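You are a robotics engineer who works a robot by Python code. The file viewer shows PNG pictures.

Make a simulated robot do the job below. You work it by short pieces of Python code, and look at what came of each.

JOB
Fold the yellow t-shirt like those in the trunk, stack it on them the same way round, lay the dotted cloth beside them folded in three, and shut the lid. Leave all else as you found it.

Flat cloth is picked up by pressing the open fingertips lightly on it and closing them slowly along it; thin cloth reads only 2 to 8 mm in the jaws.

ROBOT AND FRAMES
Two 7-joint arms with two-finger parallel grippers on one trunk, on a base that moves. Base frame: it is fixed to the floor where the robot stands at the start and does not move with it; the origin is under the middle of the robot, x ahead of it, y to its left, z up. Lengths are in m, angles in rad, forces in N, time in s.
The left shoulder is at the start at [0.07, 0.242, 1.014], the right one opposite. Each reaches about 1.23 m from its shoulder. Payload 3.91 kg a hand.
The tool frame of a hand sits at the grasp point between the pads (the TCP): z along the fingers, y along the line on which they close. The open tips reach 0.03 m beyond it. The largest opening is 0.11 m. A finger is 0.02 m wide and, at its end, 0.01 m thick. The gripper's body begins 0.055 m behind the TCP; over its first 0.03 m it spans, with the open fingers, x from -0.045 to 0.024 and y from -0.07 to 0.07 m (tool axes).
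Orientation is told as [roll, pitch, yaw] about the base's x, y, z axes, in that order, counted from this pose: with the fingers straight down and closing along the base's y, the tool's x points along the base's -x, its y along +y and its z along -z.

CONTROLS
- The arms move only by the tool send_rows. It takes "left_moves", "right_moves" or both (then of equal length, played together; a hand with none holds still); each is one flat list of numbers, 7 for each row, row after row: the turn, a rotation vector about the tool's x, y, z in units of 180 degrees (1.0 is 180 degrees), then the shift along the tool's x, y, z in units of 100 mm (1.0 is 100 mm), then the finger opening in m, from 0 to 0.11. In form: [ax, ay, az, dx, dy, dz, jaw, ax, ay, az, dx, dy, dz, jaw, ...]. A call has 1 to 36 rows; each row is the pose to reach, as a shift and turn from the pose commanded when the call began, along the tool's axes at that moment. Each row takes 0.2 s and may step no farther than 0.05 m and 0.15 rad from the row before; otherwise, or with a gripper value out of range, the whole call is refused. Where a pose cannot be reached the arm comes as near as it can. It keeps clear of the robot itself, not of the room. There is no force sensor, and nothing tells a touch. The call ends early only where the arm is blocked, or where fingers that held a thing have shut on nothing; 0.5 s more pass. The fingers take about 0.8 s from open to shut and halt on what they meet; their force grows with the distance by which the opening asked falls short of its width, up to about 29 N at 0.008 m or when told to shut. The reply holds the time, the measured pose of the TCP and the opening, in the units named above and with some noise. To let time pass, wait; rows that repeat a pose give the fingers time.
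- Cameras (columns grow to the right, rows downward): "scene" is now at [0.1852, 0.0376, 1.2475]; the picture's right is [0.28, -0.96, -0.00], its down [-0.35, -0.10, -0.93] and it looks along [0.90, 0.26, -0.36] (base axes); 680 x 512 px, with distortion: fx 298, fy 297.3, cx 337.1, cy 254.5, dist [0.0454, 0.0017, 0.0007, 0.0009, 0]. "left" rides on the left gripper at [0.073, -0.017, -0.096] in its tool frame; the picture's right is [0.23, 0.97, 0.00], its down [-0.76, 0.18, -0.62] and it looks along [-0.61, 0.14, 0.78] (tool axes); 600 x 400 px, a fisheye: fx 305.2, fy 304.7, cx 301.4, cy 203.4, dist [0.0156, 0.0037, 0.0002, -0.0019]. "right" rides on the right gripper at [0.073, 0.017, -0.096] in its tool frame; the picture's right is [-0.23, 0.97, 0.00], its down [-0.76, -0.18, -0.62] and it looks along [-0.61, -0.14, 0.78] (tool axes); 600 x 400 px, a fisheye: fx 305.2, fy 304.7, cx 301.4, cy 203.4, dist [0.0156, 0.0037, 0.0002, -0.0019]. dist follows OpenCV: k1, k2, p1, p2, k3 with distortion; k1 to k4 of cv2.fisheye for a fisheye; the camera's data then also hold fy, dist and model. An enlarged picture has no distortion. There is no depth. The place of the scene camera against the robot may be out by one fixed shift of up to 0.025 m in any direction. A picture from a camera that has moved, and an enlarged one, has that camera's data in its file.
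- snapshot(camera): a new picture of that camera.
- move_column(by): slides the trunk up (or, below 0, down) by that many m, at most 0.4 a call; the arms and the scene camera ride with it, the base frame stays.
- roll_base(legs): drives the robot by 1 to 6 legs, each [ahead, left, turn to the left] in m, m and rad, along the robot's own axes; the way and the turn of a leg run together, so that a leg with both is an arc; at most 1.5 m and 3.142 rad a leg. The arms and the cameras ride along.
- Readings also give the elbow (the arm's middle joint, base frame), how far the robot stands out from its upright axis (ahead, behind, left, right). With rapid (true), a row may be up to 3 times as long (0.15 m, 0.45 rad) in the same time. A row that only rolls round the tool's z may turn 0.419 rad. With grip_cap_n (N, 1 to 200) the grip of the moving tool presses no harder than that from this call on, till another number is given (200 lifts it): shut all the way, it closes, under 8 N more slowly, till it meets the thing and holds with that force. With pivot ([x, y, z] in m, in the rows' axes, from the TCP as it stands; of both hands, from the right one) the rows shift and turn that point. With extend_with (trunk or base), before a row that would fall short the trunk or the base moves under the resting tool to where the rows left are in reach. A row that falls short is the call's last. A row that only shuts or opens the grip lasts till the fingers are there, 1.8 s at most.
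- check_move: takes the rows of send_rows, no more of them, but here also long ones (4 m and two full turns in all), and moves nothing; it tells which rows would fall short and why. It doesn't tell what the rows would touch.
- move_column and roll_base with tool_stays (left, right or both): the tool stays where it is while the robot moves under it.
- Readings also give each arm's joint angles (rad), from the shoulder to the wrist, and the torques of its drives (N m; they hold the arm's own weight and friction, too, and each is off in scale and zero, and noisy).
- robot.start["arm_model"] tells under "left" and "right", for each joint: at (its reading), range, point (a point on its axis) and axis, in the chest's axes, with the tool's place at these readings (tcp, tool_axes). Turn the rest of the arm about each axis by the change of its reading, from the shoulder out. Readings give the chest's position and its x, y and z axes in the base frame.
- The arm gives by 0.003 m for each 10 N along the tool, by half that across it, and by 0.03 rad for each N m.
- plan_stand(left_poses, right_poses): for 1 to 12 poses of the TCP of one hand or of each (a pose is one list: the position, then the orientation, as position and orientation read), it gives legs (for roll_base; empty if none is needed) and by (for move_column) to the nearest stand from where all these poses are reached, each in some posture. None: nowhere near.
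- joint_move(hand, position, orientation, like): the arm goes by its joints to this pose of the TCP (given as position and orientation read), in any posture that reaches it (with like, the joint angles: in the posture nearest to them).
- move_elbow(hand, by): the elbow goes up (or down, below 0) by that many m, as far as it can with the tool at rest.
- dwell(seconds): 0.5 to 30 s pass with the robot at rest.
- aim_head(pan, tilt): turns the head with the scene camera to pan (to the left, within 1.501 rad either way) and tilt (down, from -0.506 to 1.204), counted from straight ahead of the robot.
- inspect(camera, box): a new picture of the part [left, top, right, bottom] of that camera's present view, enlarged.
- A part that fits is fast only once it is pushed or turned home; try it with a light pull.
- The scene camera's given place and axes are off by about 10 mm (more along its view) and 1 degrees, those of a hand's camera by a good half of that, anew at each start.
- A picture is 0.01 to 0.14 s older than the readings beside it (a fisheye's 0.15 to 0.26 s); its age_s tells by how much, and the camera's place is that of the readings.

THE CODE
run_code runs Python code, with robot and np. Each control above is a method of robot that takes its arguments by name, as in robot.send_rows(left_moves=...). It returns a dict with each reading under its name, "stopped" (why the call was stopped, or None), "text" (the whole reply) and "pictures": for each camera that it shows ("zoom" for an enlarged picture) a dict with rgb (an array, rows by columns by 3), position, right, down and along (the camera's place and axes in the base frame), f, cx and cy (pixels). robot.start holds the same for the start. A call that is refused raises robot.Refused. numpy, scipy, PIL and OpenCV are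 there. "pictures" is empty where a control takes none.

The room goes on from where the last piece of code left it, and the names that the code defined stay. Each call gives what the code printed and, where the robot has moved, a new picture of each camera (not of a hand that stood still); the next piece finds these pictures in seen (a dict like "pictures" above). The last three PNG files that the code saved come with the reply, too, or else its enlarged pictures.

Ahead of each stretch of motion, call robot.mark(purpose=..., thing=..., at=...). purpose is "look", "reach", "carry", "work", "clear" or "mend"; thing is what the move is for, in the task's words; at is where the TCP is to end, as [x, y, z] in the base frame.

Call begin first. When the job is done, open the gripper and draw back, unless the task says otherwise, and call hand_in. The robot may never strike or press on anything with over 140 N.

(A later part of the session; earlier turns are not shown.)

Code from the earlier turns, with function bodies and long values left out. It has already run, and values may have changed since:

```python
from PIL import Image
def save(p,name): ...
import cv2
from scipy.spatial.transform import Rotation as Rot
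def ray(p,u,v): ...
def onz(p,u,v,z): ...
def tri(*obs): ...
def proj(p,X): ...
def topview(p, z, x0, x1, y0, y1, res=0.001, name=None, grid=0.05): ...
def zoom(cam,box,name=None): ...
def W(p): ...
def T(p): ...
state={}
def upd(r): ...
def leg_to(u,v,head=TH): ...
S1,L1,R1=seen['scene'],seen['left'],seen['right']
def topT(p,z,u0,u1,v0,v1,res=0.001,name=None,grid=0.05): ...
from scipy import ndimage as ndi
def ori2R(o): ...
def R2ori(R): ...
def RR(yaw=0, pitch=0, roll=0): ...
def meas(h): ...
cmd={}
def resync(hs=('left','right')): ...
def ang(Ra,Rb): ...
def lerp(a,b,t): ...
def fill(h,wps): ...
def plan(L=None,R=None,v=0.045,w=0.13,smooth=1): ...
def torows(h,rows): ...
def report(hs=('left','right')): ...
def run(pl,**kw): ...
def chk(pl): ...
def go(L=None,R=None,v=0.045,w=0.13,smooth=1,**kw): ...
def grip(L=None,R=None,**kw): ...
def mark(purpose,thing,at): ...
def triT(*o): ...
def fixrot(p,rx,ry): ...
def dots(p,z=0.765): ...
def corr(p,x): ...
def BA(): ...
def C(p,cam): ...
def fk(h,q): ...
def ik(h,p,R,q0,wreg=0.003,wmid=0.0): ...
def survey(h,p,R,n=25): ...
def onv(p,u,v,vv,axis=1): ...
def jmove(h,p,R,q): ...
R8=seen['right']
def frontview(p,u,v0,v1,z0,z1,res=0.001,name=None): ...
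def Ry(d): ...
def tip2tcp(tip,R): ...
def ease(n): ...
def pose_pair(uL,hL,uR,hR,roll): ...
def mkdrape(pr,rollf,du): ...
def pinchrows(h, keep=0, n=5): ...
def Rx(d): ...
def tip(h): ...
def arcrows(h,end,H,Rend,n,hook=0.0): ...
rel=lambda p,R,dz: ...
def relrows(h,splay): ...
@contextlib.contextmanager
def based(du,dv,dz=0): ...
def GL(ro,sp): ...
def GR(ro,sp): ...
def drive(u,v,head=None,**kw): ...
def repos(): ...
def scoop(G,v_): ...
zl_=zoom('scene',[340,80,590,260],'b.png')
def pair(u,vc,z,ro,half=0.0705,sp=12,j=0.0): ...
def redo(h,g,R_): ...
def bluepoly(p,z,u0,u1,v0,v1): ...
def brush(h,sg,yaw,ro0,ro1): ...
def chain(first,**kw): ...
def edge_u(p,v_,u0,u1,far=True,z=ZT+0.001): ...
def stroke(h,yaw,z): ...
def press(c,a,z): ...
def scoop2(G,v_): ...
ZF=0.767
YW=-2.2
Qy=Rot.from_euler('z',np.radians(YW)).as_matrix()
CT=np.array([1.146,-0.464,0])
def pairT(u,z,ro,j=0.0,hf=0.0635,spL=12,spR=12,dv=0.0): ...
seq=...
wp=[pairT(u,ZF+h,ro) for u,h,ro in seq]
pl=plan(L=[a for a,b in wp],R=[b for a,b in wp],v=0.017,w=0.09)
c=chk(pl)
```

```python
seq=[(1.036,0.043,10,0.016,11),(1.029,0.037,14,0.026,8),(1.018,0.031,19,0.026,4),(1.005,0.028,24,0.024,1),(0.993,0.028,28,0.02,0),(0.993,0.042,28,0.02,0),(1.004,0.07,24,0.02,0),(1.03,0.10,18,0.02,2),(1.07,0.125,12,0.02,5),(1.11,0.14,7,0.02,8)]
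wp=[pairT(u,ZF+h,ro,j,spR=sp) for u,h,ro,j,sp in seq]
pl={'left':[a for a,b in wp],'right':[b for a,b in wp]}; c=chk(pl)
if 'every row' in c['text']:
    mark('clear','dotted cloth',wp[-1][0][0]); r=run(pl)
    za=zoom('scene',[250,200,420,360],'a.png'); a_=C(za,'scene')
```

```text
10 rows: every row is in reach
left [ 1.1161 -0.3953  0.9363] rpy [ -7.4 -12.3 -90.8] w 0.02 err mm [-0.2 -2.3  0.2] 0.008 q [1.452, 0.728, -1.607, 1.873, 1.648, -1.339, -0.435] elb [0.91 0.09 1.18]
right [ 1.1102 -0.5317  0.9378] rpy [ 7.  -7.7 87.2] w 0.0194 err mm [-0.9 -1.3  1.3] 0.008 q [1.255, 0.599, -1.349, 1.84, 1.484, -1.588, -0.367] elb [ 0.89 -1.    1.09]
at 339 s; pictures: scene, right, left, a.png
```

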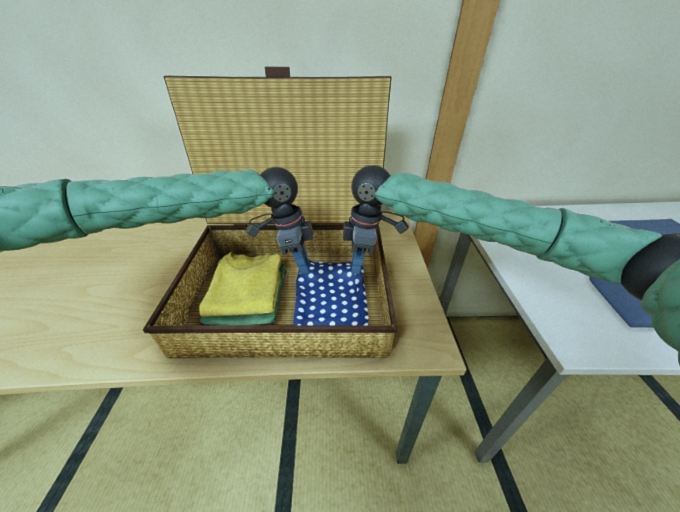

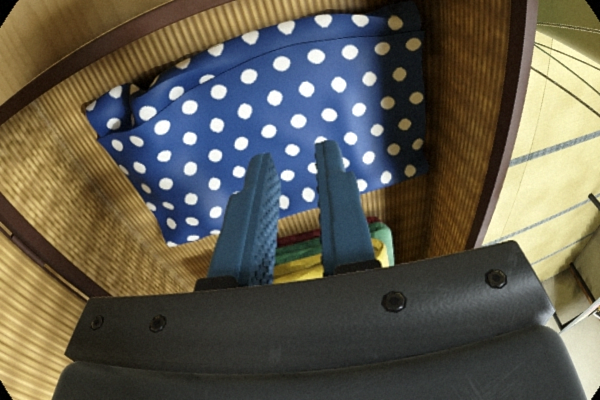

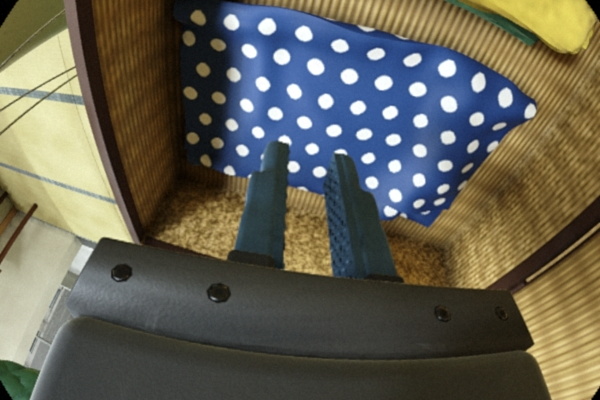

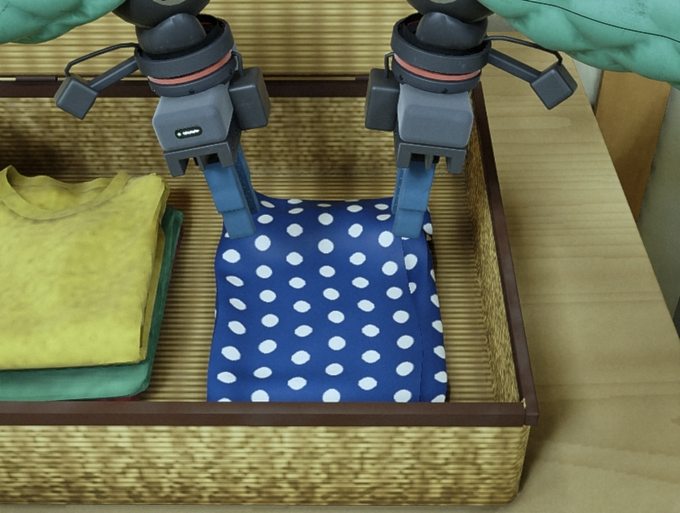

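```python
Lc,Rc=C(seen['left'],'left'),C(seen['right'],'right')
zb=zoom('left',[370,30,560,240],'a.png'); zc=zoom('right',[70,50,270,260],'b.png')
ims=[topT(p,0.773,0.92,1.38,-0.63,-0.30,0.001,None) for p in (Lc,Rc)]
Image.fromarray(np.hstack(ims)).save('c.png')
```

```text
at 339 s; pictures: a.png, b.png, c.png
```

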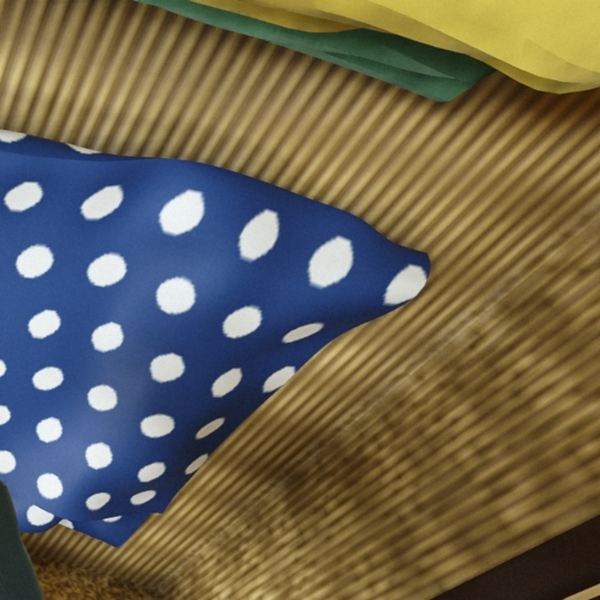

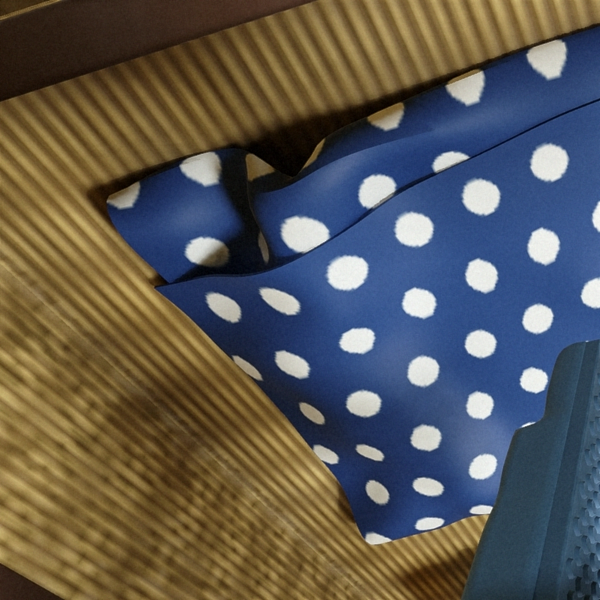

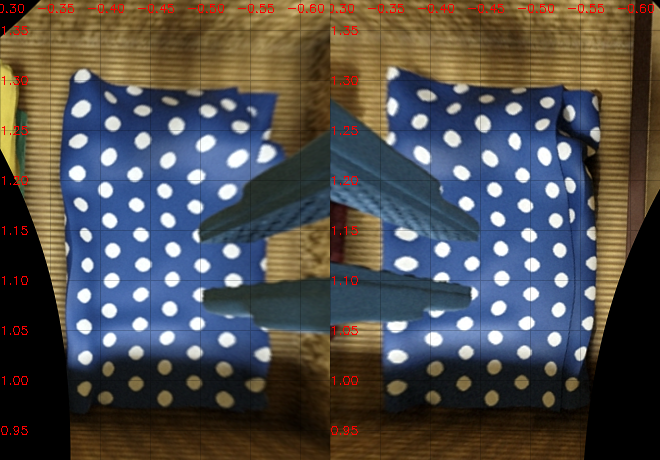

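```python
def pat(u,z): return pairT(u,z,-14,0.02,hf=0.07,spL=12,spR=-9,dv=0.007)
wp=[pat(1.20,0.85),pat(1.232,0.805),pat(1.24,0.780),pat(1.246,0.7755),pat(1.260,0.7755)]
pl=plan(L=[a for a,b in wp],R=[b for a,b in wp],v=[0.03,0.02,0.01,0.005,0.006],smooth=0); c=chk(pl)
if 'every row' in c['text']:
    mark('work','dotted cloth',wp[-1][0][0]); r=run(pl)
    wp=[pat(1.258,0.80),pairT(1.18,0.92,-8,0.02,hf=0.07,spL=10,spR=3)]
    mark('clear','dotted cloth',wp[-1][0][0]); r=go(L=[a for a,b in wp],R=[b for a,b in wp],v=[0.014,0.035])
    za=zoom('scene',[250,200,420,360],'a.png')
    Lc,Rc=[C(robot.snapshot(camera=k)['pictures'][k],k) for k in('left','right')]
    Image.fromarray(np.hstack([topT(p,0.773,0.92,1.38,-0.63,-0.30,0.001,None) for p in (Lc,Rc)])).save('c.png')
```

```text
13 rows: every row is in reach
left [ 1.2549 -0.3876  0.8057] rpy [ 14.  -12.  -95.1] w 0.02 err mm [-1.1 -2.7  1.7] 0.008 q [1.33, 0.642, -1.669, 1.609, 1.26, -1.026, -0.552] elb [0.93 0.05 1.12]
right [ 1.2501 -0.5263  0.8063] rpy [-14.1   8.5  85.9] w 0.0194 err mm [-0.4  0.1  2. ] 0.007 q [1.264, 0.421, -1.567, 1.518, 1.0, -1.466, -0.408] elb [ 0.93 -0.91  1.08]
left [ 1.1779 -0.392   0.9498] rpy [  8.  -10.1 -93.8] w 0.02 err mm [-0.8 -2.1  0.5] 0.006 q [1.478, 0.717, -1.611, 1.847, 1.415, -1.271, -0.435] elb [0.92 0.09 1.19]
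right [ 1.1717 -0.5382  0.9513] rpy [-8.3 -2.8 88.4] w 0.0194 err mm [-1.4 -1.5  1.6] 0.006 q [1.323, 0.578, -1.405, 1.808, 1.25, -1.541, -0.38] elb [ 0.9  -0.99  1.12]
at 344 s; pictures: scene, right, left, a.png, c.png
```

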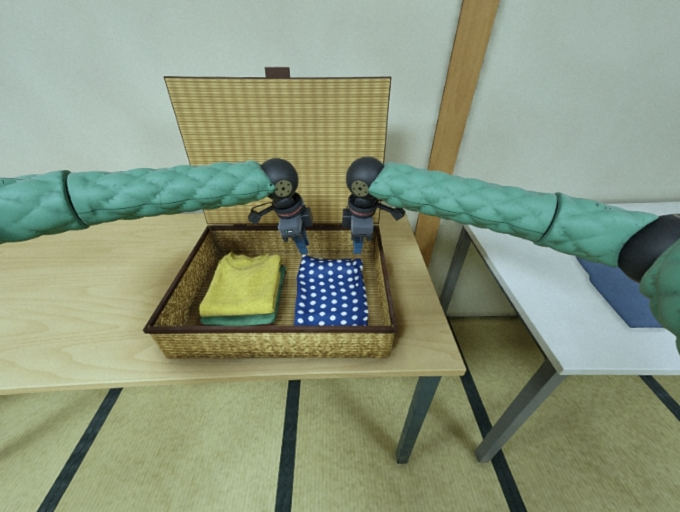

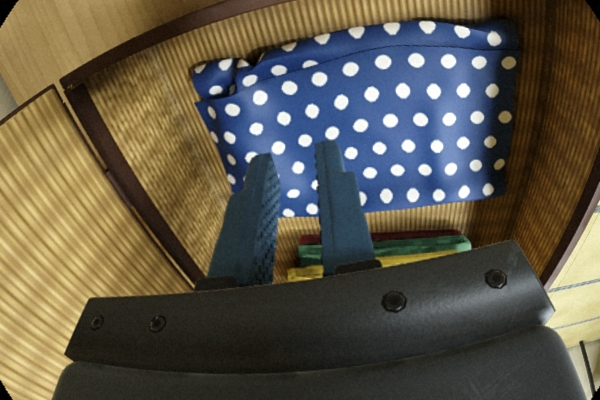

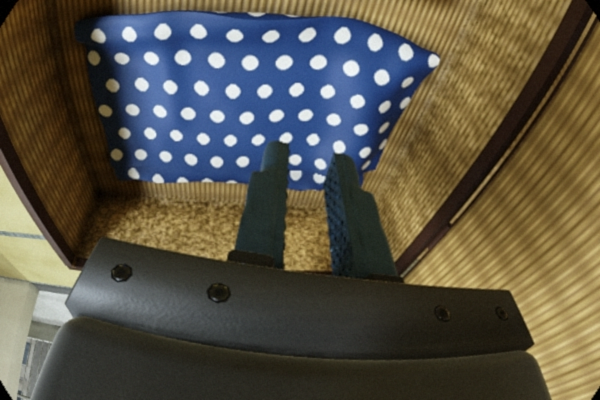

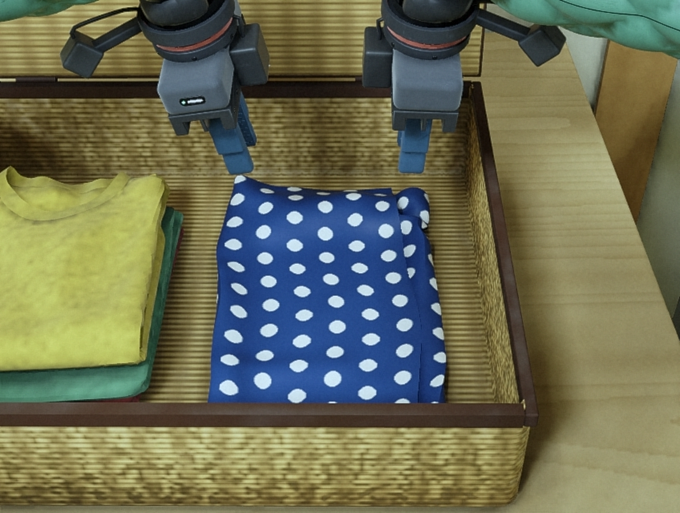

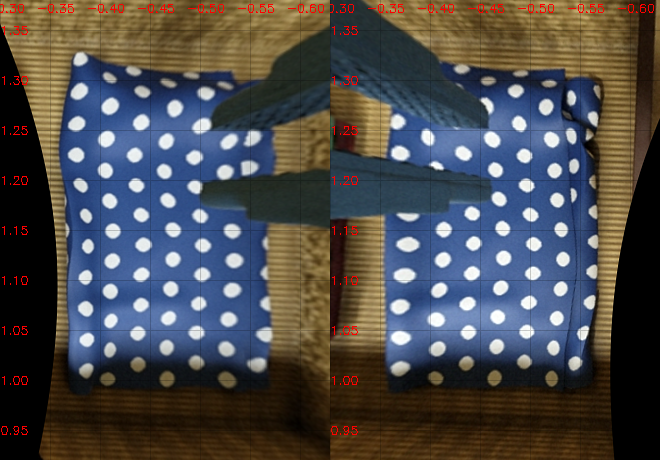

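```python
zb=zoom('left',[310,0,450,170],'a.png'); zc=zoom('right',[170,20,310,160],'b.png'); zd=zoom('scene',[290,245,380,300],'c.png')
b_,c_,d_=C(zb,'left'),C(zc,'right'),C(zd,'scene')
```

```text
at 344 s; pictures: a.png, b.png, c.png
```

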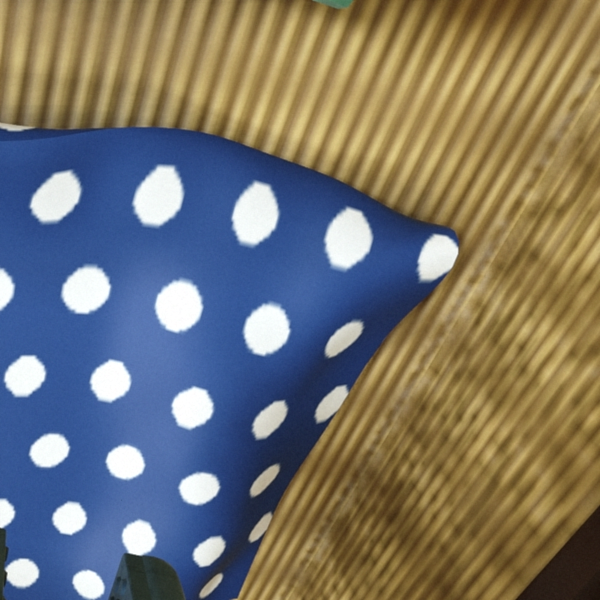

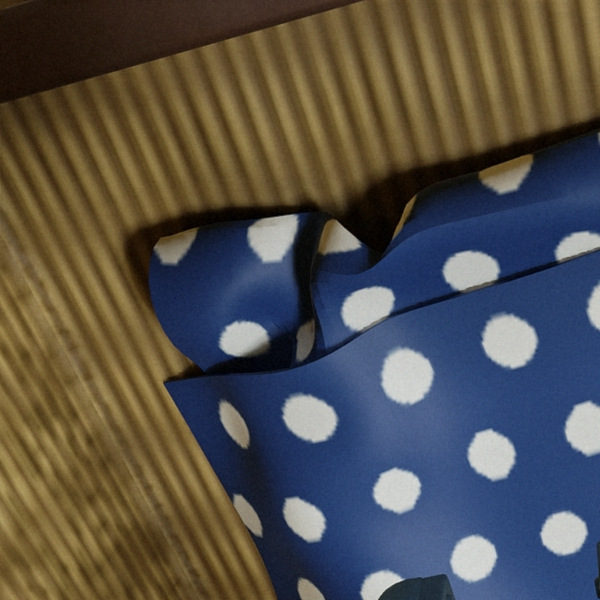

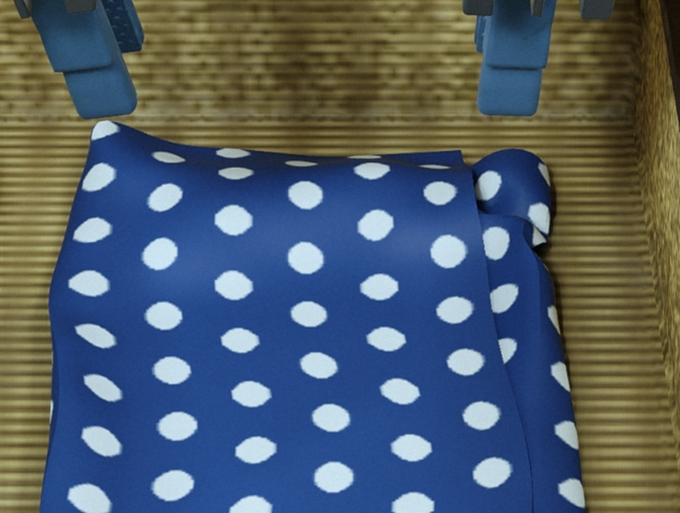

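```python
def heightmap(ps,u0,u1,v0,v1,zs,res=0.002,win=7):
    sc=[]
    for z in zs:
        I=[topT(p,z,u0,u1,v0,v1,res,None,0).astype(np.float32)[...,0] for p in ps]
        N=[]
        for im in I:
            m=ndi.gaussian_filter(im,win); sd=np.sqrt(ndi.gaussian_filter((im-m)**2,win))+2; N.append((im-m)/sd)
        sc.append(sum(ndi.gaussian_filter(N[i]*N[j],5) for i in range(len(N)) for j in range(i)))
    sc=np.array(sc); return np.array(zs)[sc.argmax(0)],sc.max(0)
Sc=C(za,'scene')
H,Q=heightmap([Lc,Rc],0.97,1.33,-0.58,-0.35,np.arange(0.762,0.81,0.002))
np.set_printoptions(linewidth=200)
for i in range(5,H.shape[0],10): print('%.2f'%(1.33-i*0.002),[int(round((H[i,j]-0.767)*1000)) if Q[i,j]>0.6 else '-' for j in range(10,H.shape[1],12)])
```

```text
1.32 ['-', '-', 7, '-', '-', '-', '-', '-', '-']
1.30 ['-', '-', '-', '-', '-', '-', '-', '-', '-']
1.28 ['-', '-', '-', '-', '-', 21, '-', '-', '-']
1.26 ['-', '-', '-', '-', '-', 17, '-', '-', '-']
1.24 [11, 13, '-', '-', 9, '-', '-', 15, '-']
1.22 [11, '-', '-', 7, 5, 5, 7, 9, '-']
1.20 ['-', '-', '-', '-', 5, 5, 5, '-', '-']
1.18 ['-', '-', '-', '-', 5, 5, '-', '-', '-']
1.16 ['-', '-', 5, 5, 5, 5, 5, 7, '-']
1.14 ['-', 11, 5, 5, 7, 5, 5, 7, 9]
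1.12 ['-', '-', 5, 5, 5, 5, 5, 7, 9]
1.10 ['-', 11, 7, 5, 7, 5, 5, 7, 9]
1.08 [19, '-', 9, 9, 7, 7, 7, 9, 11]
1.06 ['-', '-', 9, 7, 7, 7, 7, 9, '-']
1.04 ['-', '-', 7, 5, 7, 5, 7, '-', '-']
1.02 [19, '-', 7, 7, 7, 7, 9, 15, '-']
1.00 ['-', '-', 7, '-', 9, '-', 9, '-', '-']
0.98 [43, '-', '-', '-', '-', '-', '-', '-', '-']
at 344 s; pictures: none, as the robot has not moved
```

```python
zt2=zoom('scene',[150,55,410,245],'a.png'); zt3=zoom('scene',[240,50,320,100],'b.png')
def cropz(p,box,k=5):
    return cv2.resize(np.asarray(p['rgb']).astype(np.uint8)[box[1]:box[3],box[0]:box[2]],None,fx=k,fy=k,interpolation=cv2.INTER_CUBIC)
Image.fromarray(np.hstack([cropz(R1,(50,230,170,310)),cropz(R8,(460,130,580,210))])).save('c.png')
```

```text
at 344 s; pictures: a.png, b.png, c.png
```

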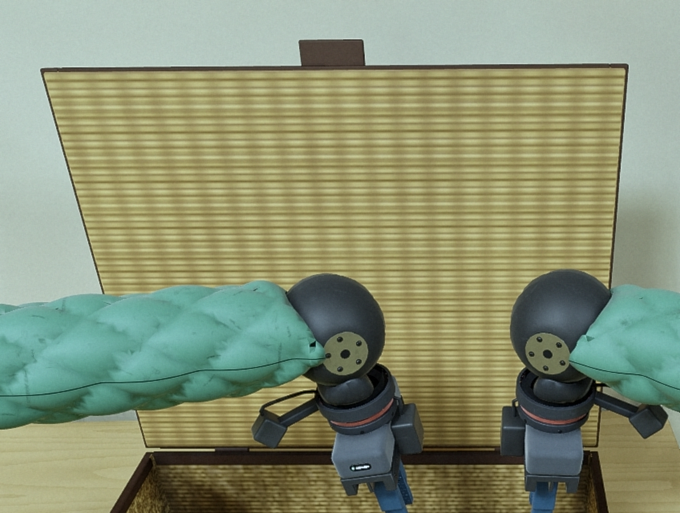

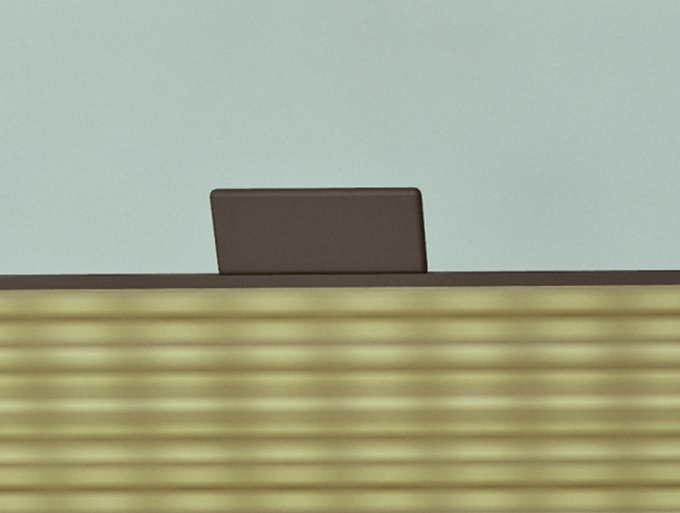

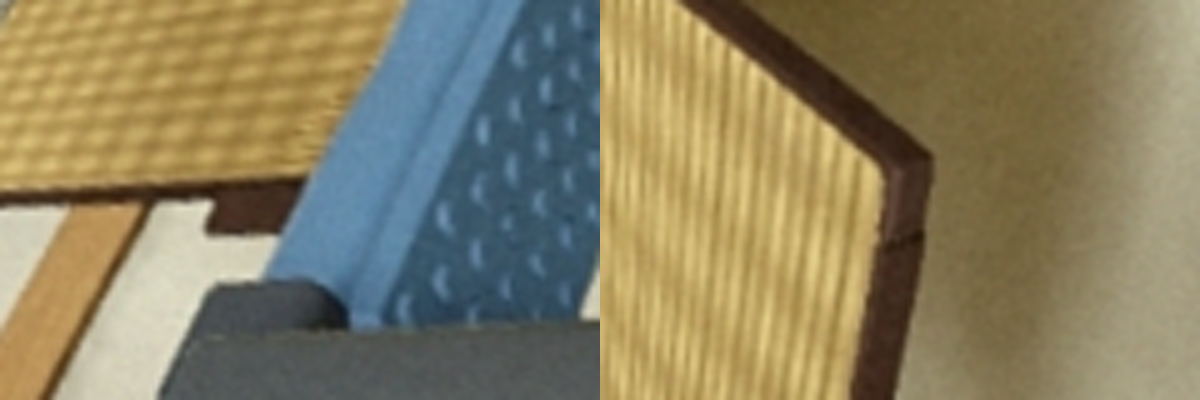

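```python
t3=C(zt3,'scene'); l_=C(zl_,'scene')
tl=triT((t3,211,190),(l_,316,42)); tr=triT((t3,421,188),(l_,378,42),(C(R1,'right'),91,276.6)); print(tl,tr)
print(triT((t3,219,274),(l_,313,66)),triT((t3,427,272),(l_,375,66)))
t2=C(zt2,'scene'); print('lid TL',triT((t2,41,69),(l_,63,66),(C(R8,'right'),517,163)),'TR',triT((t2,628,64),(l_,632,69),(C(R1,'right'),33,268)))
def GT(ro,sp=0): return Qy@GR(ro,sp)
Rh=GT(-22,8); hp=tip2tcp([1.375,-0.352,1.355],Rh)
pl=plan(L=[([1.08,-0.22,1.02],GL(-4,8),0.05),([0.99,-0.02,1.04],GL(0,5),0.08),([0.95,0.14,1.04],GL(0,0),0.11)],
        R=[([1.2,-0.47,1.14],GT(-12,5),0.04),([1.26,-0.39,1.34],GT(-20,8),0.05),(hp,Rh,0.05)],v=0.04); c=chk(pl)
if 'every row' in c['text']:
    mark('reach','lid',hp); r=run(pl)
```

```text
(array([ 1.4036, -0.3172,  1.3045]), [0.0016, 0.0016]) (array([ 1.4017, -0.3767,  1.3055]), [0.0021, 0.0013, 0.0009])
(array([ 1.3981, -0.3173,  1.2845]), [0.0014, 0.0014]) (array([ 1.395 , -0.3767,  1.2854]), [0.0015, 0.0015])
lid TL (array([ 1.406 , -0.0745,  1.282 ]), [0.002, 0.0022, 0.0019]) TR (array([ 1.3869, -0.6201,  1.2846]), [0.0008, 0.0034, 0.0041])
15 rows: every row is in reach
left [0.9494 0.139  1.0374] rpy [ -0.1  -0.3 -89.9] w 0.11 err mm [-0.6 -1.  -2.6] 0.006 q [1.55, 1.681, -1.532, 2.096, 1.58, -1.58, -1.108] elb [0.48 0.32 1.23]
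right [ 1.3605 -0.3554  1.3847] rpy [-22.3  -7.5  91.4] w 0.0506 err mm [-3.2  0.4  2.2] 0.010 q [1.798, 0.072, -1.22, 1.011, 1.344, -1.644, -0.691] elb [ 0.98 -0.73  1.36]
at 348 s; pictures: scene, right, left
```

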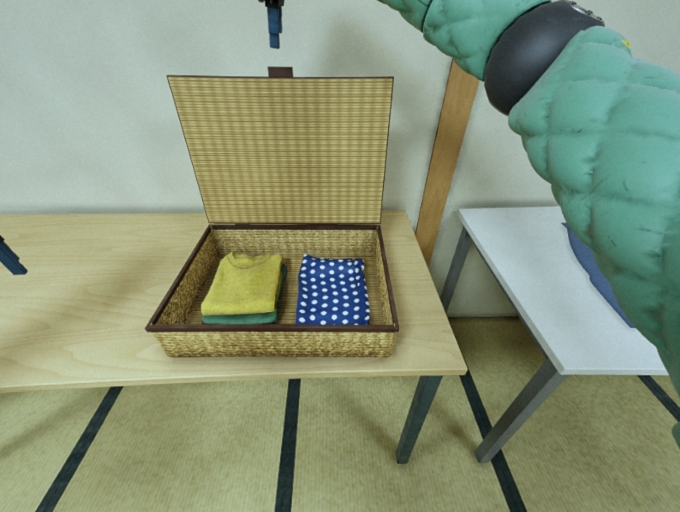

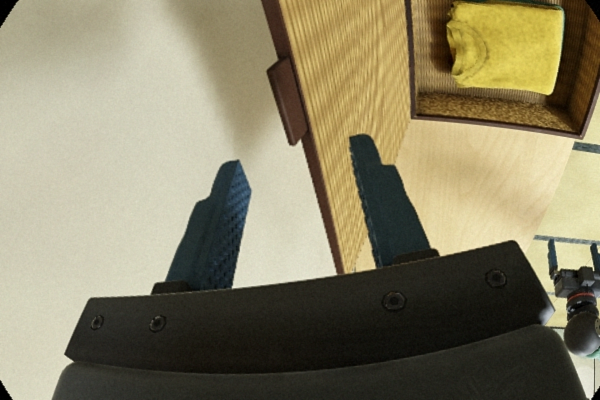

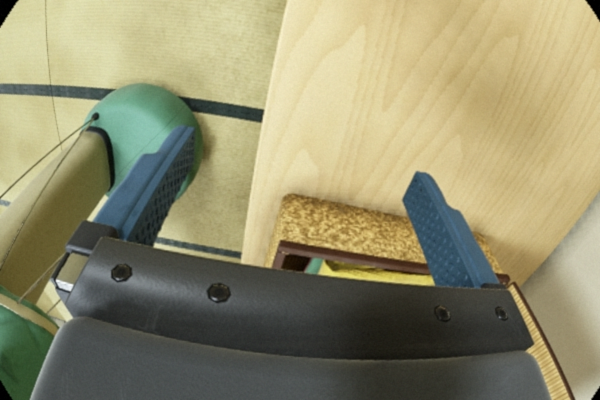

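```python
repos()
zb=zoom('right',[230,40,350,160],'a.png'); zc=zoom('scene',[240,30,320,100],'b.png'); zd=zoom('right',[380,0,600,150],'c.png')
```

```text
at 348 s; pictures: a.png, b.png, c.png
```

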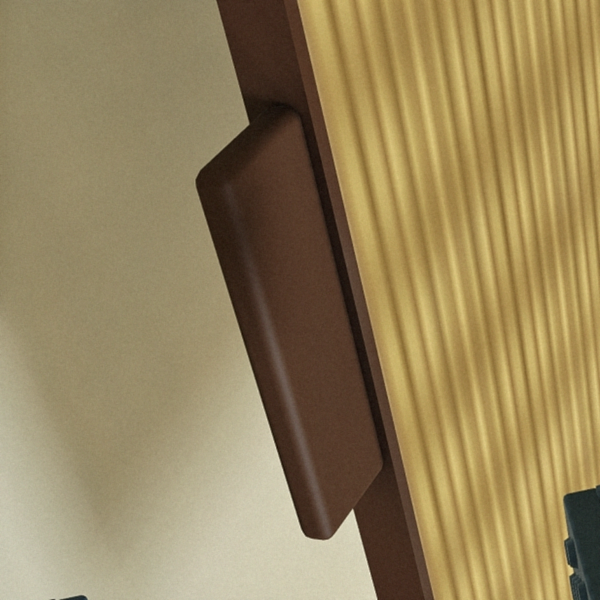

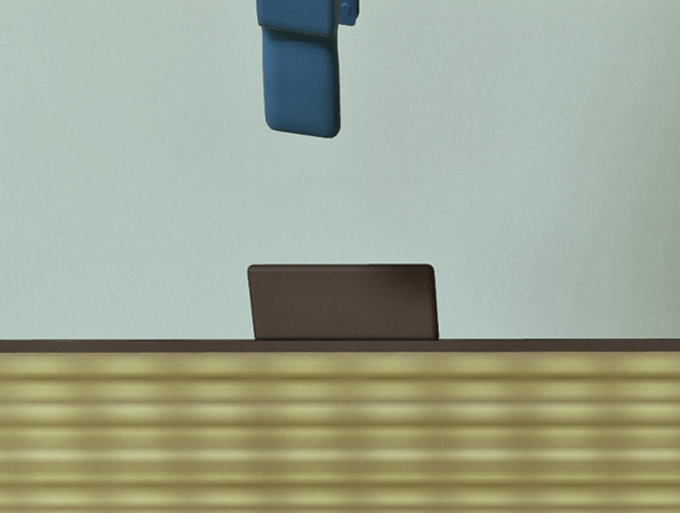

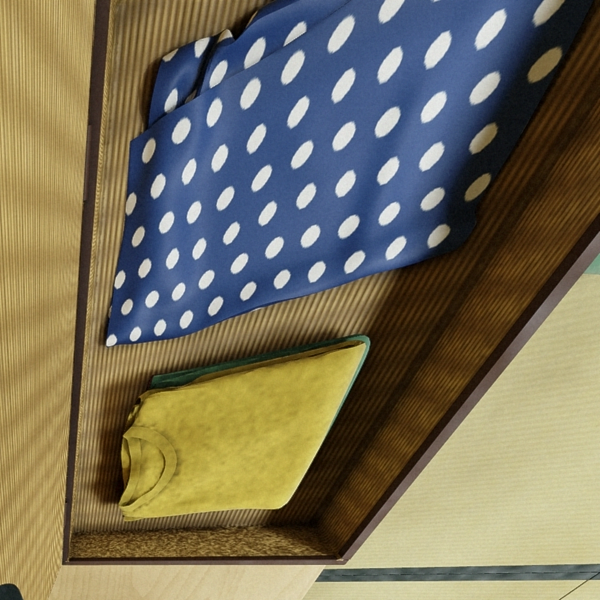

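```python
b_,c_=C(zb,'right'),C(zc,'scene')
p,Rm=meas('right'); w=state['right_width']
print('finger pred',proj(c_,W(p+Rm@np.array([0,w/2+0.008,0.03]))))
A=triT((c_,249,267),(b_,328,537)); B=triT((c_,433,267),(b_,217,187)); A0=triT((c_,255,339),(b_,382,468)); B0=triT((c_,438,339),(b_,301,114))
print(A,B,A0,B0,sep='\n')
for uv in((302,530),(196,182)): print('back top',onv(b_,*uv,1.306,2))
for uv in((250,125),(325,105),(400,470),(353,510)): print('lid edge',onv(b_,*uv,1.2835,2))
Rc=C(seen['right'],'right')
print('hinge',onv(Rc,411,119,0.882,2),onv(Rc,405,0,0.882,2),'front rim',onv(Rc,584,137,0.882,2))
```

```text
finger pred [[314.06529478 132.1833344 ]]
(array([ 1.4044, -0.3174,  1.3022]), [0.0001, 0.0001])
(array([ 1.4032, -0.3759,  1.3026]), [0.0001, 0.0001])
(array([ 1.4018, -0.317 ,  1.2825]), [0.0002, 0.0002])
(array([ 1.3984, -0.3764,  1.2832]), [0.0001, 0.0001])
back top [ 1.4062 -0.3219  1.306 ]
back top [ 1.404  -0.3781  1.306 ]
lid edge [ 1.4066 -0.3761  1.2835]
lid edge [ 1.3942 -0.3773  1.2835]
lid edge [ 1.398  -0.3174  1.2835]
lid edge [ 1.4092 -0.3091  1.2835]
hinge [ 1.3637 -0.0737  0.882 ] [ 1.3544 -0.3297  0.882 ] front rim [ 0.9626 -0.0648  0.882 ]
at 348 s; pictures: none, as the robot has not moved
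```

```python
Hn=np.array([1.353,-0.349,0.883])
def lidpose(th,ro,j,r=0.404,ahead=0.017,off=0.006):
    t=np.radians(th); P_=Hn+Qy@np.array([r*np.sin(t)+off*np.cos(t),0,r*np.cos(t)-off*np.sin(t)])
    R_=GT(ro,3); return (tip2tcp(P_+ahead*R_[:,2],R_),R_,j)
p0=lidpose(6.3,-18,0.042)
pl1=plan(R=[(p0[0]+[-0.004,0,0.04],p0[1],0.046),p0],v=[0.02,0.013])
ths=6.3-(6.3+76)*(0.45*np.arange(1,29)/28+0.55*ease(28))
rows=[lidpose(t,np.interp(-t,[-6.3,25,60,90],[-18,-30,-56,-80]),np.interp(-t,[-6.3,10,30],[0.04,0.03,0.026])) for t in ths]
c=chk({'right':pl1['right']+rows+[lidpose(-90,-80,0.026,0.425)]})
if 'every row' in c['text']:
    mark('reach','lid',p0[0]); r=run(pl1)
    zb=zoom('right',[200,80,420,290],'a.png')
```

```text
35 rows: every row is in reach
right [ 1.399  -0.3538  1.2975] rpy [-18.2  -2.9  89.2] w 0.0416 err mm [-0.2 -2.4  1.3] 0.008 q [1.738, 0.012, -1.283, 0.887, 1.309, -1.641, -0.745] elb [ 0.98 -0.7   1.33]
at 351 s; pictures: scene, right, a.png
```

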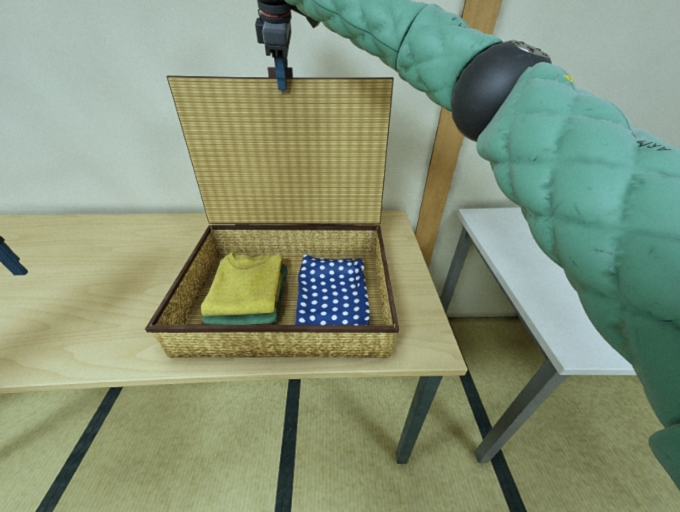

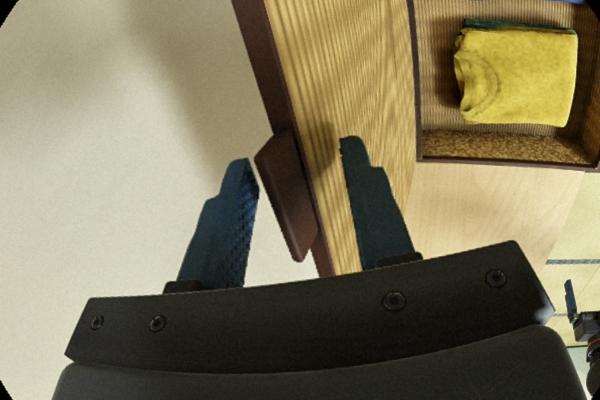

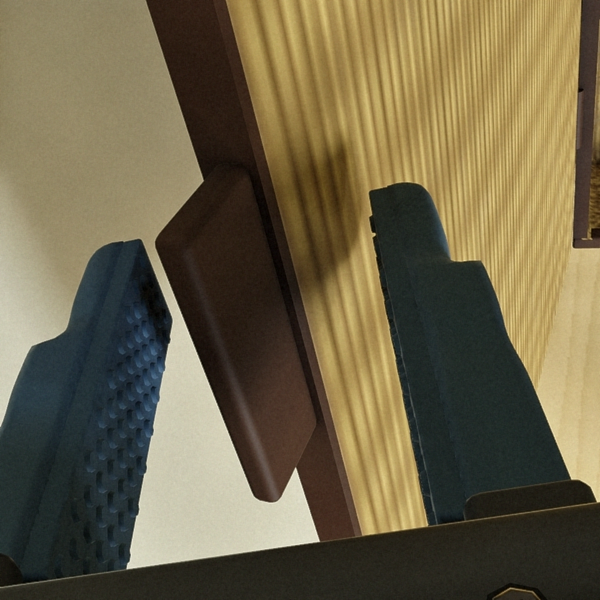

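```python
mark('work','lid',lidpose(-90,-80,0.026,0.425)[0])
r=run({'right':rows[:13]}); print(ths[12])
zb=zoom('right',[200,80,420,290],'a.png')
```

```text
right [ 1.1411 -0.3458  1.2434] rpy [-34.5  -2.6  89.7] w 0.025 err mm [-1.1 -4.3  0.7] 0.004 q [1.677, 0.283, -1.346, 1.838, 1.126, -1.695, -0.115] elb [ 0.97 -0.84  1.29]
-31.106534712099123
at 354 s; pictures: scene, right, a.png
```

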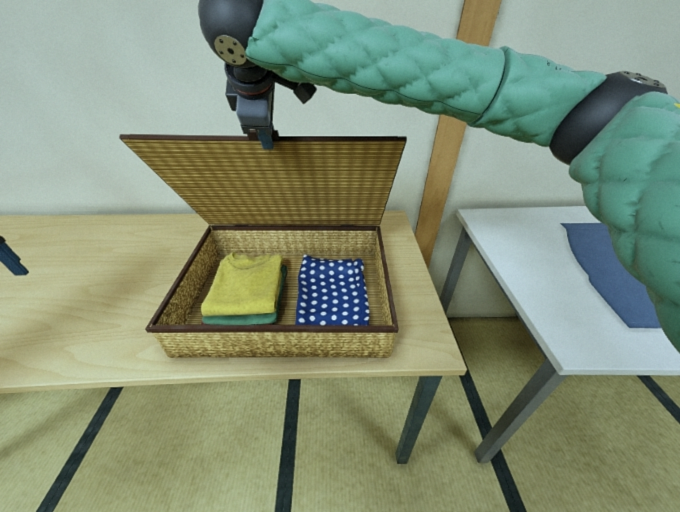

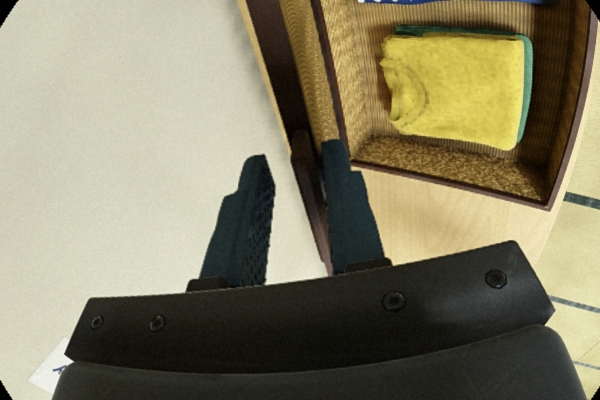

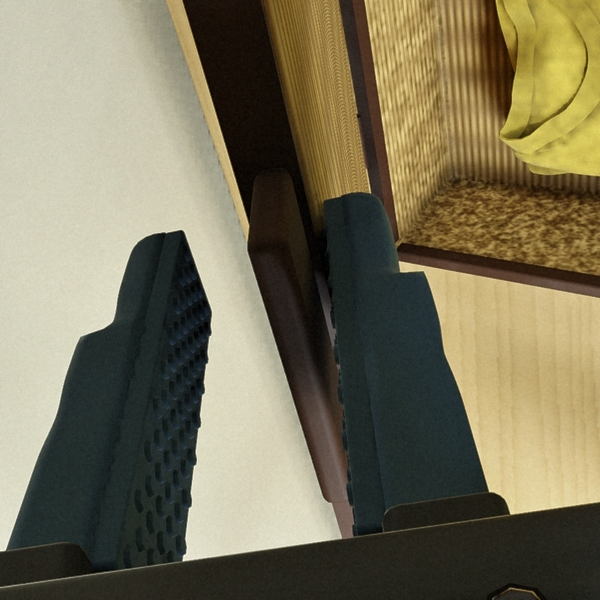

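```python
print(len(rows), ths)
print(cmd['right'])
from PIL import Image
for c,n in (('scene','a.png'),('right','b.png')):
    r=robot.snapshot(camera=c)
    Image.fromarray(r['pictures'][c]['rgb']).save(n)
```

```text
28 [  4.80823752   2.99480321   0.88444105  -1.49810496  -4.12809083  -6.98077259 -10.03140625 -13.25524781 -16.6275533  -20.12357872 -23.71858008 -27.38781341 -31.10653471 -34.85       -38.59346529
 -42.31218659 -45.98141992 -49.57642128 -53.0724467  -56.44475219 -59.66859375 -62.71922741 -65.57190917 -68.20189504 -70.58444105 -72.69480321 -74.50823752 -76.        ]
(array([ 1.14218773, -0.34158228,  1.24270218]), array([[-0.00868635, -0.82316016,  0.56774281],
       [-0.99903246,  0.03162262,  0.03056408],
       [-0.04311265, -0.56692801, -0.8226384 ]]), np.float64(0.026))
at 354 s; pictures: a.png, b.png
```

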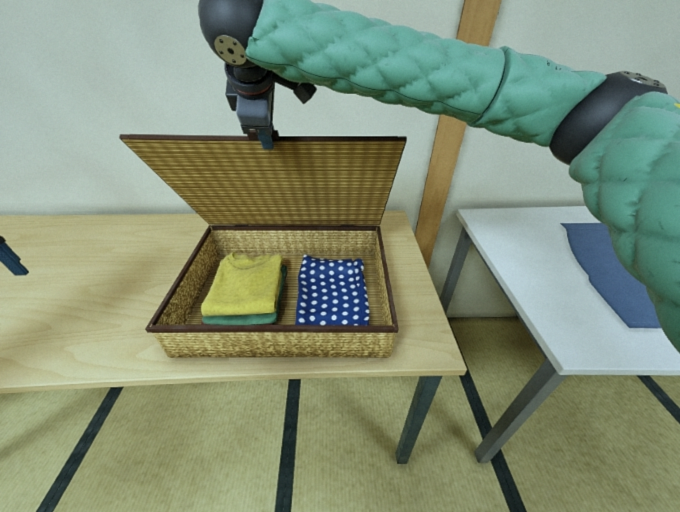

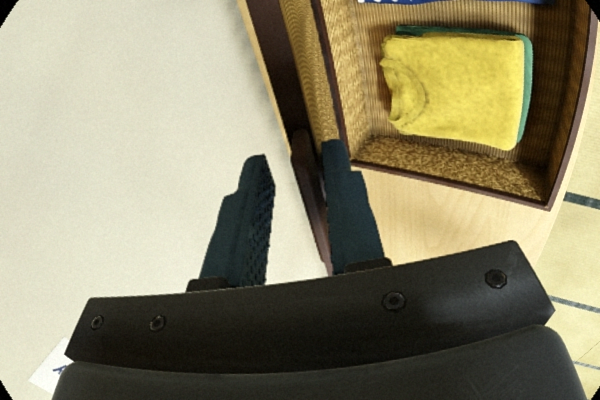

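```python
for k in (13,20,27): print(rows[k][0].round(3), rows[k][1][:,2].round(2))
print(lidpose(-76,-80,0.026)[0], lidpose(-90,-80,0.026,0.425)[0])
mark('work','lid',rows[-1][0])
r=run({'right':rows[13:]})
```

```text
[ 1.119 -0.341  1.228] [ 0.61  0.03 -0.79]
[ 0.997 -0.336  1.1  ] [ 0.83  0.02 -0.56]
[ 0.951 -0.334  0.991] [ 0.93  0.02 -0.36]
[ 0.94993827 -0.3341968   0.98881255] [ 0.91551161 -0.33287426  0.89125433]
right [ 0.9507 -0.3389  0.9912] rpy [-68.9  -1.   91. ] w 0.0254 err mm [ 0.  -4.7 -0.1] 0.008 q [1.513, 0.162, -1.911, 2.283, 0.227, -1.955, 0.445] elb [ 0.99 -0.78  1.18]
at 358 s; pictures: scene, right
```

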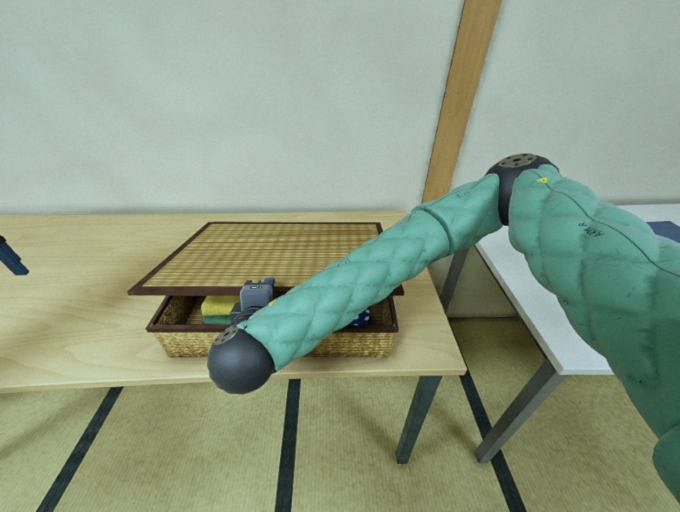

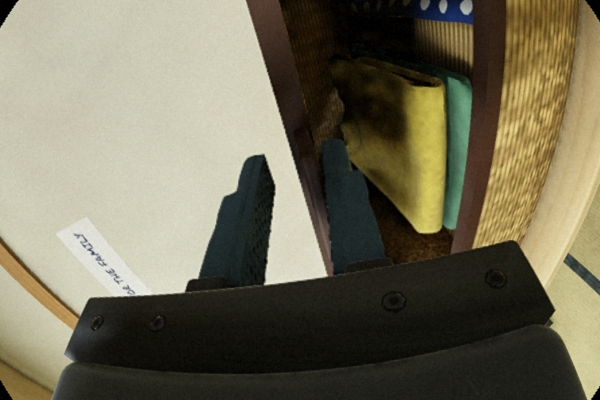

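```python
z1=zoom('right',[230,90,410,290],'a.png')
z2=zoom('scene',[200,250,320,340],'b.png')
print(tip('right'), cmd['right'][1])
```

```text
[ 0.9785902  -0.33372626  0.98041903] [[ 0.01042289 -0.36135802  0.93236889]
 [-0.99976656  0.01388197  0.01655656]
 [-0.01892597 -0.9323238  -0.36112898]]
at 358 s; pictures: a.png, b.png
```

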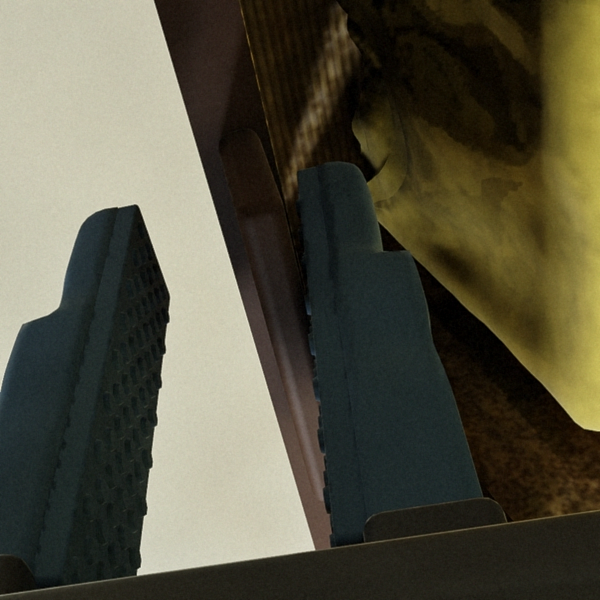

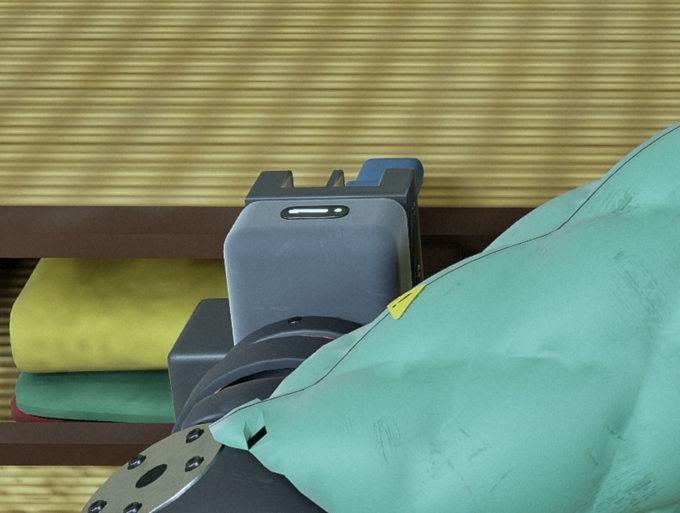

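```python
import cv2
z1=zoom('right',[230,0,560,300])
pc=C(z1,'right'); im=z1['rgb'].copy(); im=np.clip(im.astype(float)**0.6*255**0.4,0,255).astype(np.uint8)
def lp(th,r,v,off=0):
    t=np.radians(th); return Hn+Qy@np.array([r*np.sin(t)+off*np.cos(t),v,r*np.cos(t)-off*np.sin(t)])
def ln(a,b,col):
    pa=np.ravel(proj(pc,W(a))); pb=np.ravel(proj(pc,W(b)))
    cv2.line(im,(int(pa[0]),int(pa[1])),(int(pb[0]),int(pb[1])),col,1)
th=-76.5
for off,col in ((0,(255,0,0)),(0.012,(255,255,0))):
    ln(lp(th,0.402,-0.09,off),lp(th,0.402,0.06,off),col)
ln(lp(th,0.422,-0.03,0.003),lp(th,0.422,0.03,0.003),(0,255,0))
ln(lp(-90,0.400,-0.09,-0.001),lp(-90,0.400,0.1,-0.001),(0,255,255))
Image.fromarray(im).save('a.png')
print(T(np.array(pc['position'])), Qy, Hn)
```

```text
[ 0.85374878 -0.41230191  1.00710268] [[ 0.99926292  0.03838781  0.        ]
 [-0.03838781  0.99926292 -0.        ]
 [-0.          0.          1.        ]] [ 1.353 -0.349  0.883]
at 358 s; pictures: a.png
```

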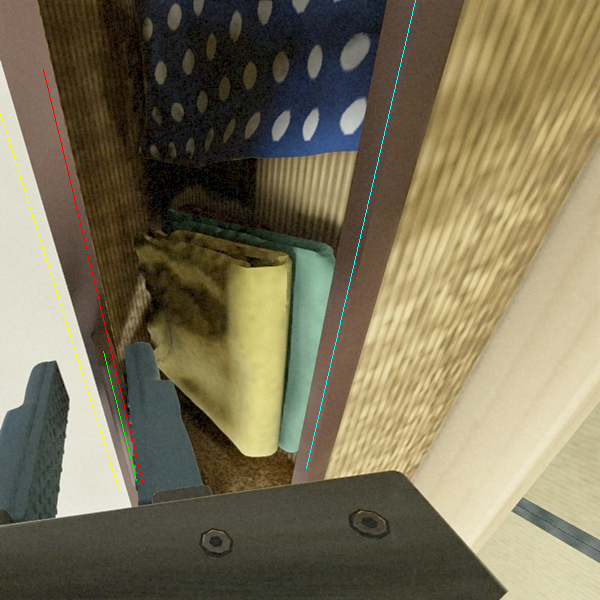

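```python
ro0=-68.9
seq=[(-77.6,0.408),(-79.6,0.414),(-81.8,0.420),(-84.0,0.4235),(-85.8,0.424),(-87.2,0.424),(-88.2,0.424),(-89.0,0.424),(-89.6,0.424)]
rows2=[]
for th,r_ in seq:
    a=(-76-th)/13.6
    rows2.append(lidpose(th,ro0+(-80-ro0)*a,0.026,r_))
for p,R_,j in rows2:
    t_=p+0.03*R_[:,2]; low=t_+0.013*R_[:,1]
    print(t_.round(3),'low pad tip',low.round(3),'r',np.linalg.norm((low-Hn)[[0,2]]).round(3))
chk({'right':rows2})
mark('work','lid',rows2[-1][0])
r=run({'right':rows2})
z1=zoom('right',[230,90,410,290],'a.png')
```

```text
[ 0.972 -0.333  0.971] low pad tip [ 0.968 -0.333  0.958] r 0.393
[ 0.963 -0.333  0.958] low pad tip [ 0.959 -0.333  0.946] r 0.399
[ 0.955 -0.333  0.944] low pad tip [ 0.951 -0.333  0.932] r 0.405
[ 0.949 -0.333  0.929] low pad tip [ 0.946 -0.332  0.916] r 0.408
[ 0.947 -0.333  0.916] low pad tip [ 0.945 -0.332  0.904] r 0.409
[ 0.947 -0.333  0.906] low pad tip [ 0.944 -0.332  0.893] r 0.409
[ 0.946 -0.332  0.899] low pad tip [ 0.944 -0.332  0.886] r 0.409
[ 0.946 -0.332  0.893] low pad tip [ 0.944 -0.332  0.881] r 0.409
[ 0.946 -0.332  0.889] low pad tip [ 0.944 -0.332  0.876] r 0.409
9 rows: every row is in reach
right [ 0.9167 -0.3369  0.8944] rpy [-79.9  -0.5  91.3] w 0.0248 err mm [ 0.2 -4.   0.2] 0.010 q [1.731, -0.204, -2.377, 2.204, 0.358, -2.023, 1.04] elb [ 0.98 -0.59  1.28]
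at 361 s; pictures: scene, right, a.png
```

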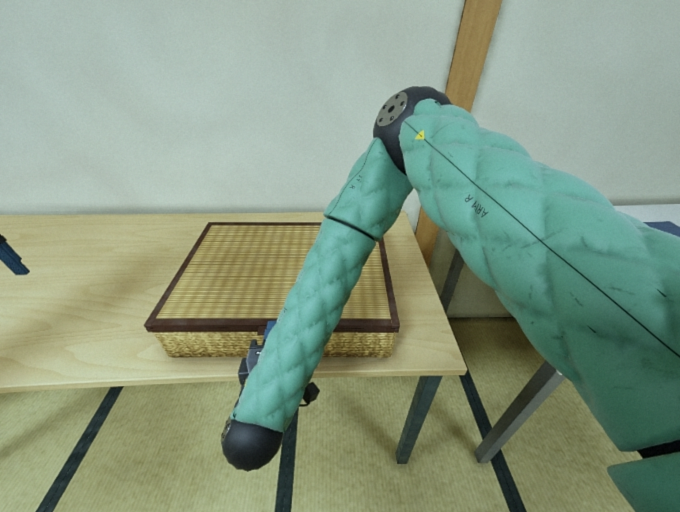

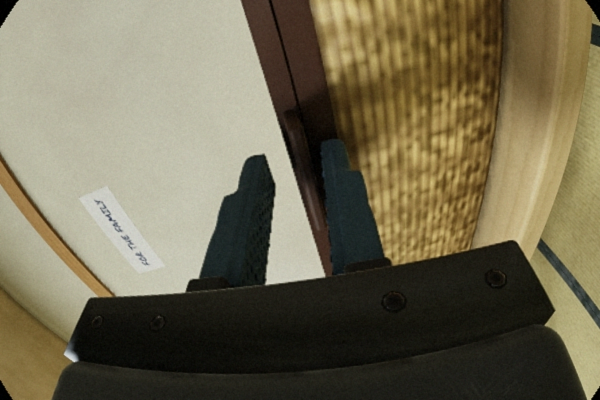

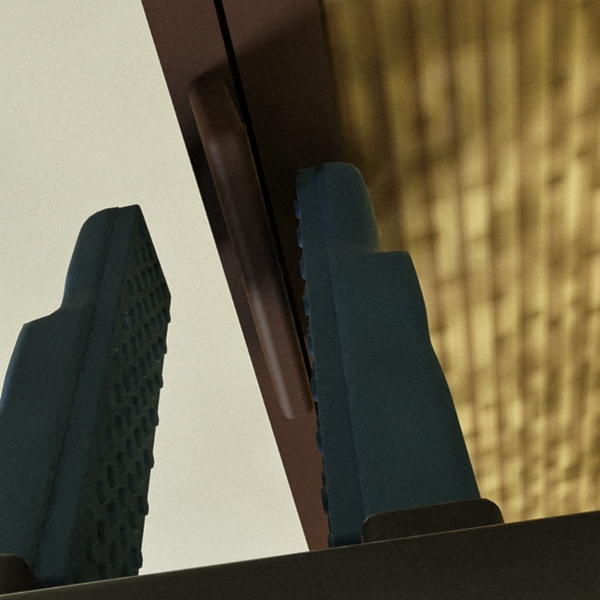

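```python
p0,R0,_=cmd['right']
w1=(p0+np.array([-0.04,0,0.008]),R0,0.06)
w2=(np.array([0.855,-0.335,1.01]),GT(-55,3),0.09)
pl=plan(R=[w1,w2],v=0.035)
for p,R_,j in pl['right']: print((p+0.03*R_[:,2]).round(3),round(float(j),3))
c=chk(pl)
if 'every row' in c['text']:
    mark('clear','lid',w2[0])
    r=run(pl)
```

```text
[ 0.92  -0.333  0.899] 0.052
[ 0.903 -0.333  0.917] 0.066
[ 0.895 -0.333  0.941] 0.074
[ 0.887 -0.334  0.967] 0.082
[ 0.88  -0.334  0.993] 0.09
5 rows: every row is in reach
right [ 0.8551 -0.3389  1.0093] rpy [-55.   -1.6  90.6] w 0.0904 err mm [ 0.1 -3.9 -0.7] 0.006 q [1.944, -0.065, -2.042, 2.414, 0.824, -1.723, 0.972] elb [ 0.96 -0.66  1.41]
at 363 s; pictures: scene, right
```

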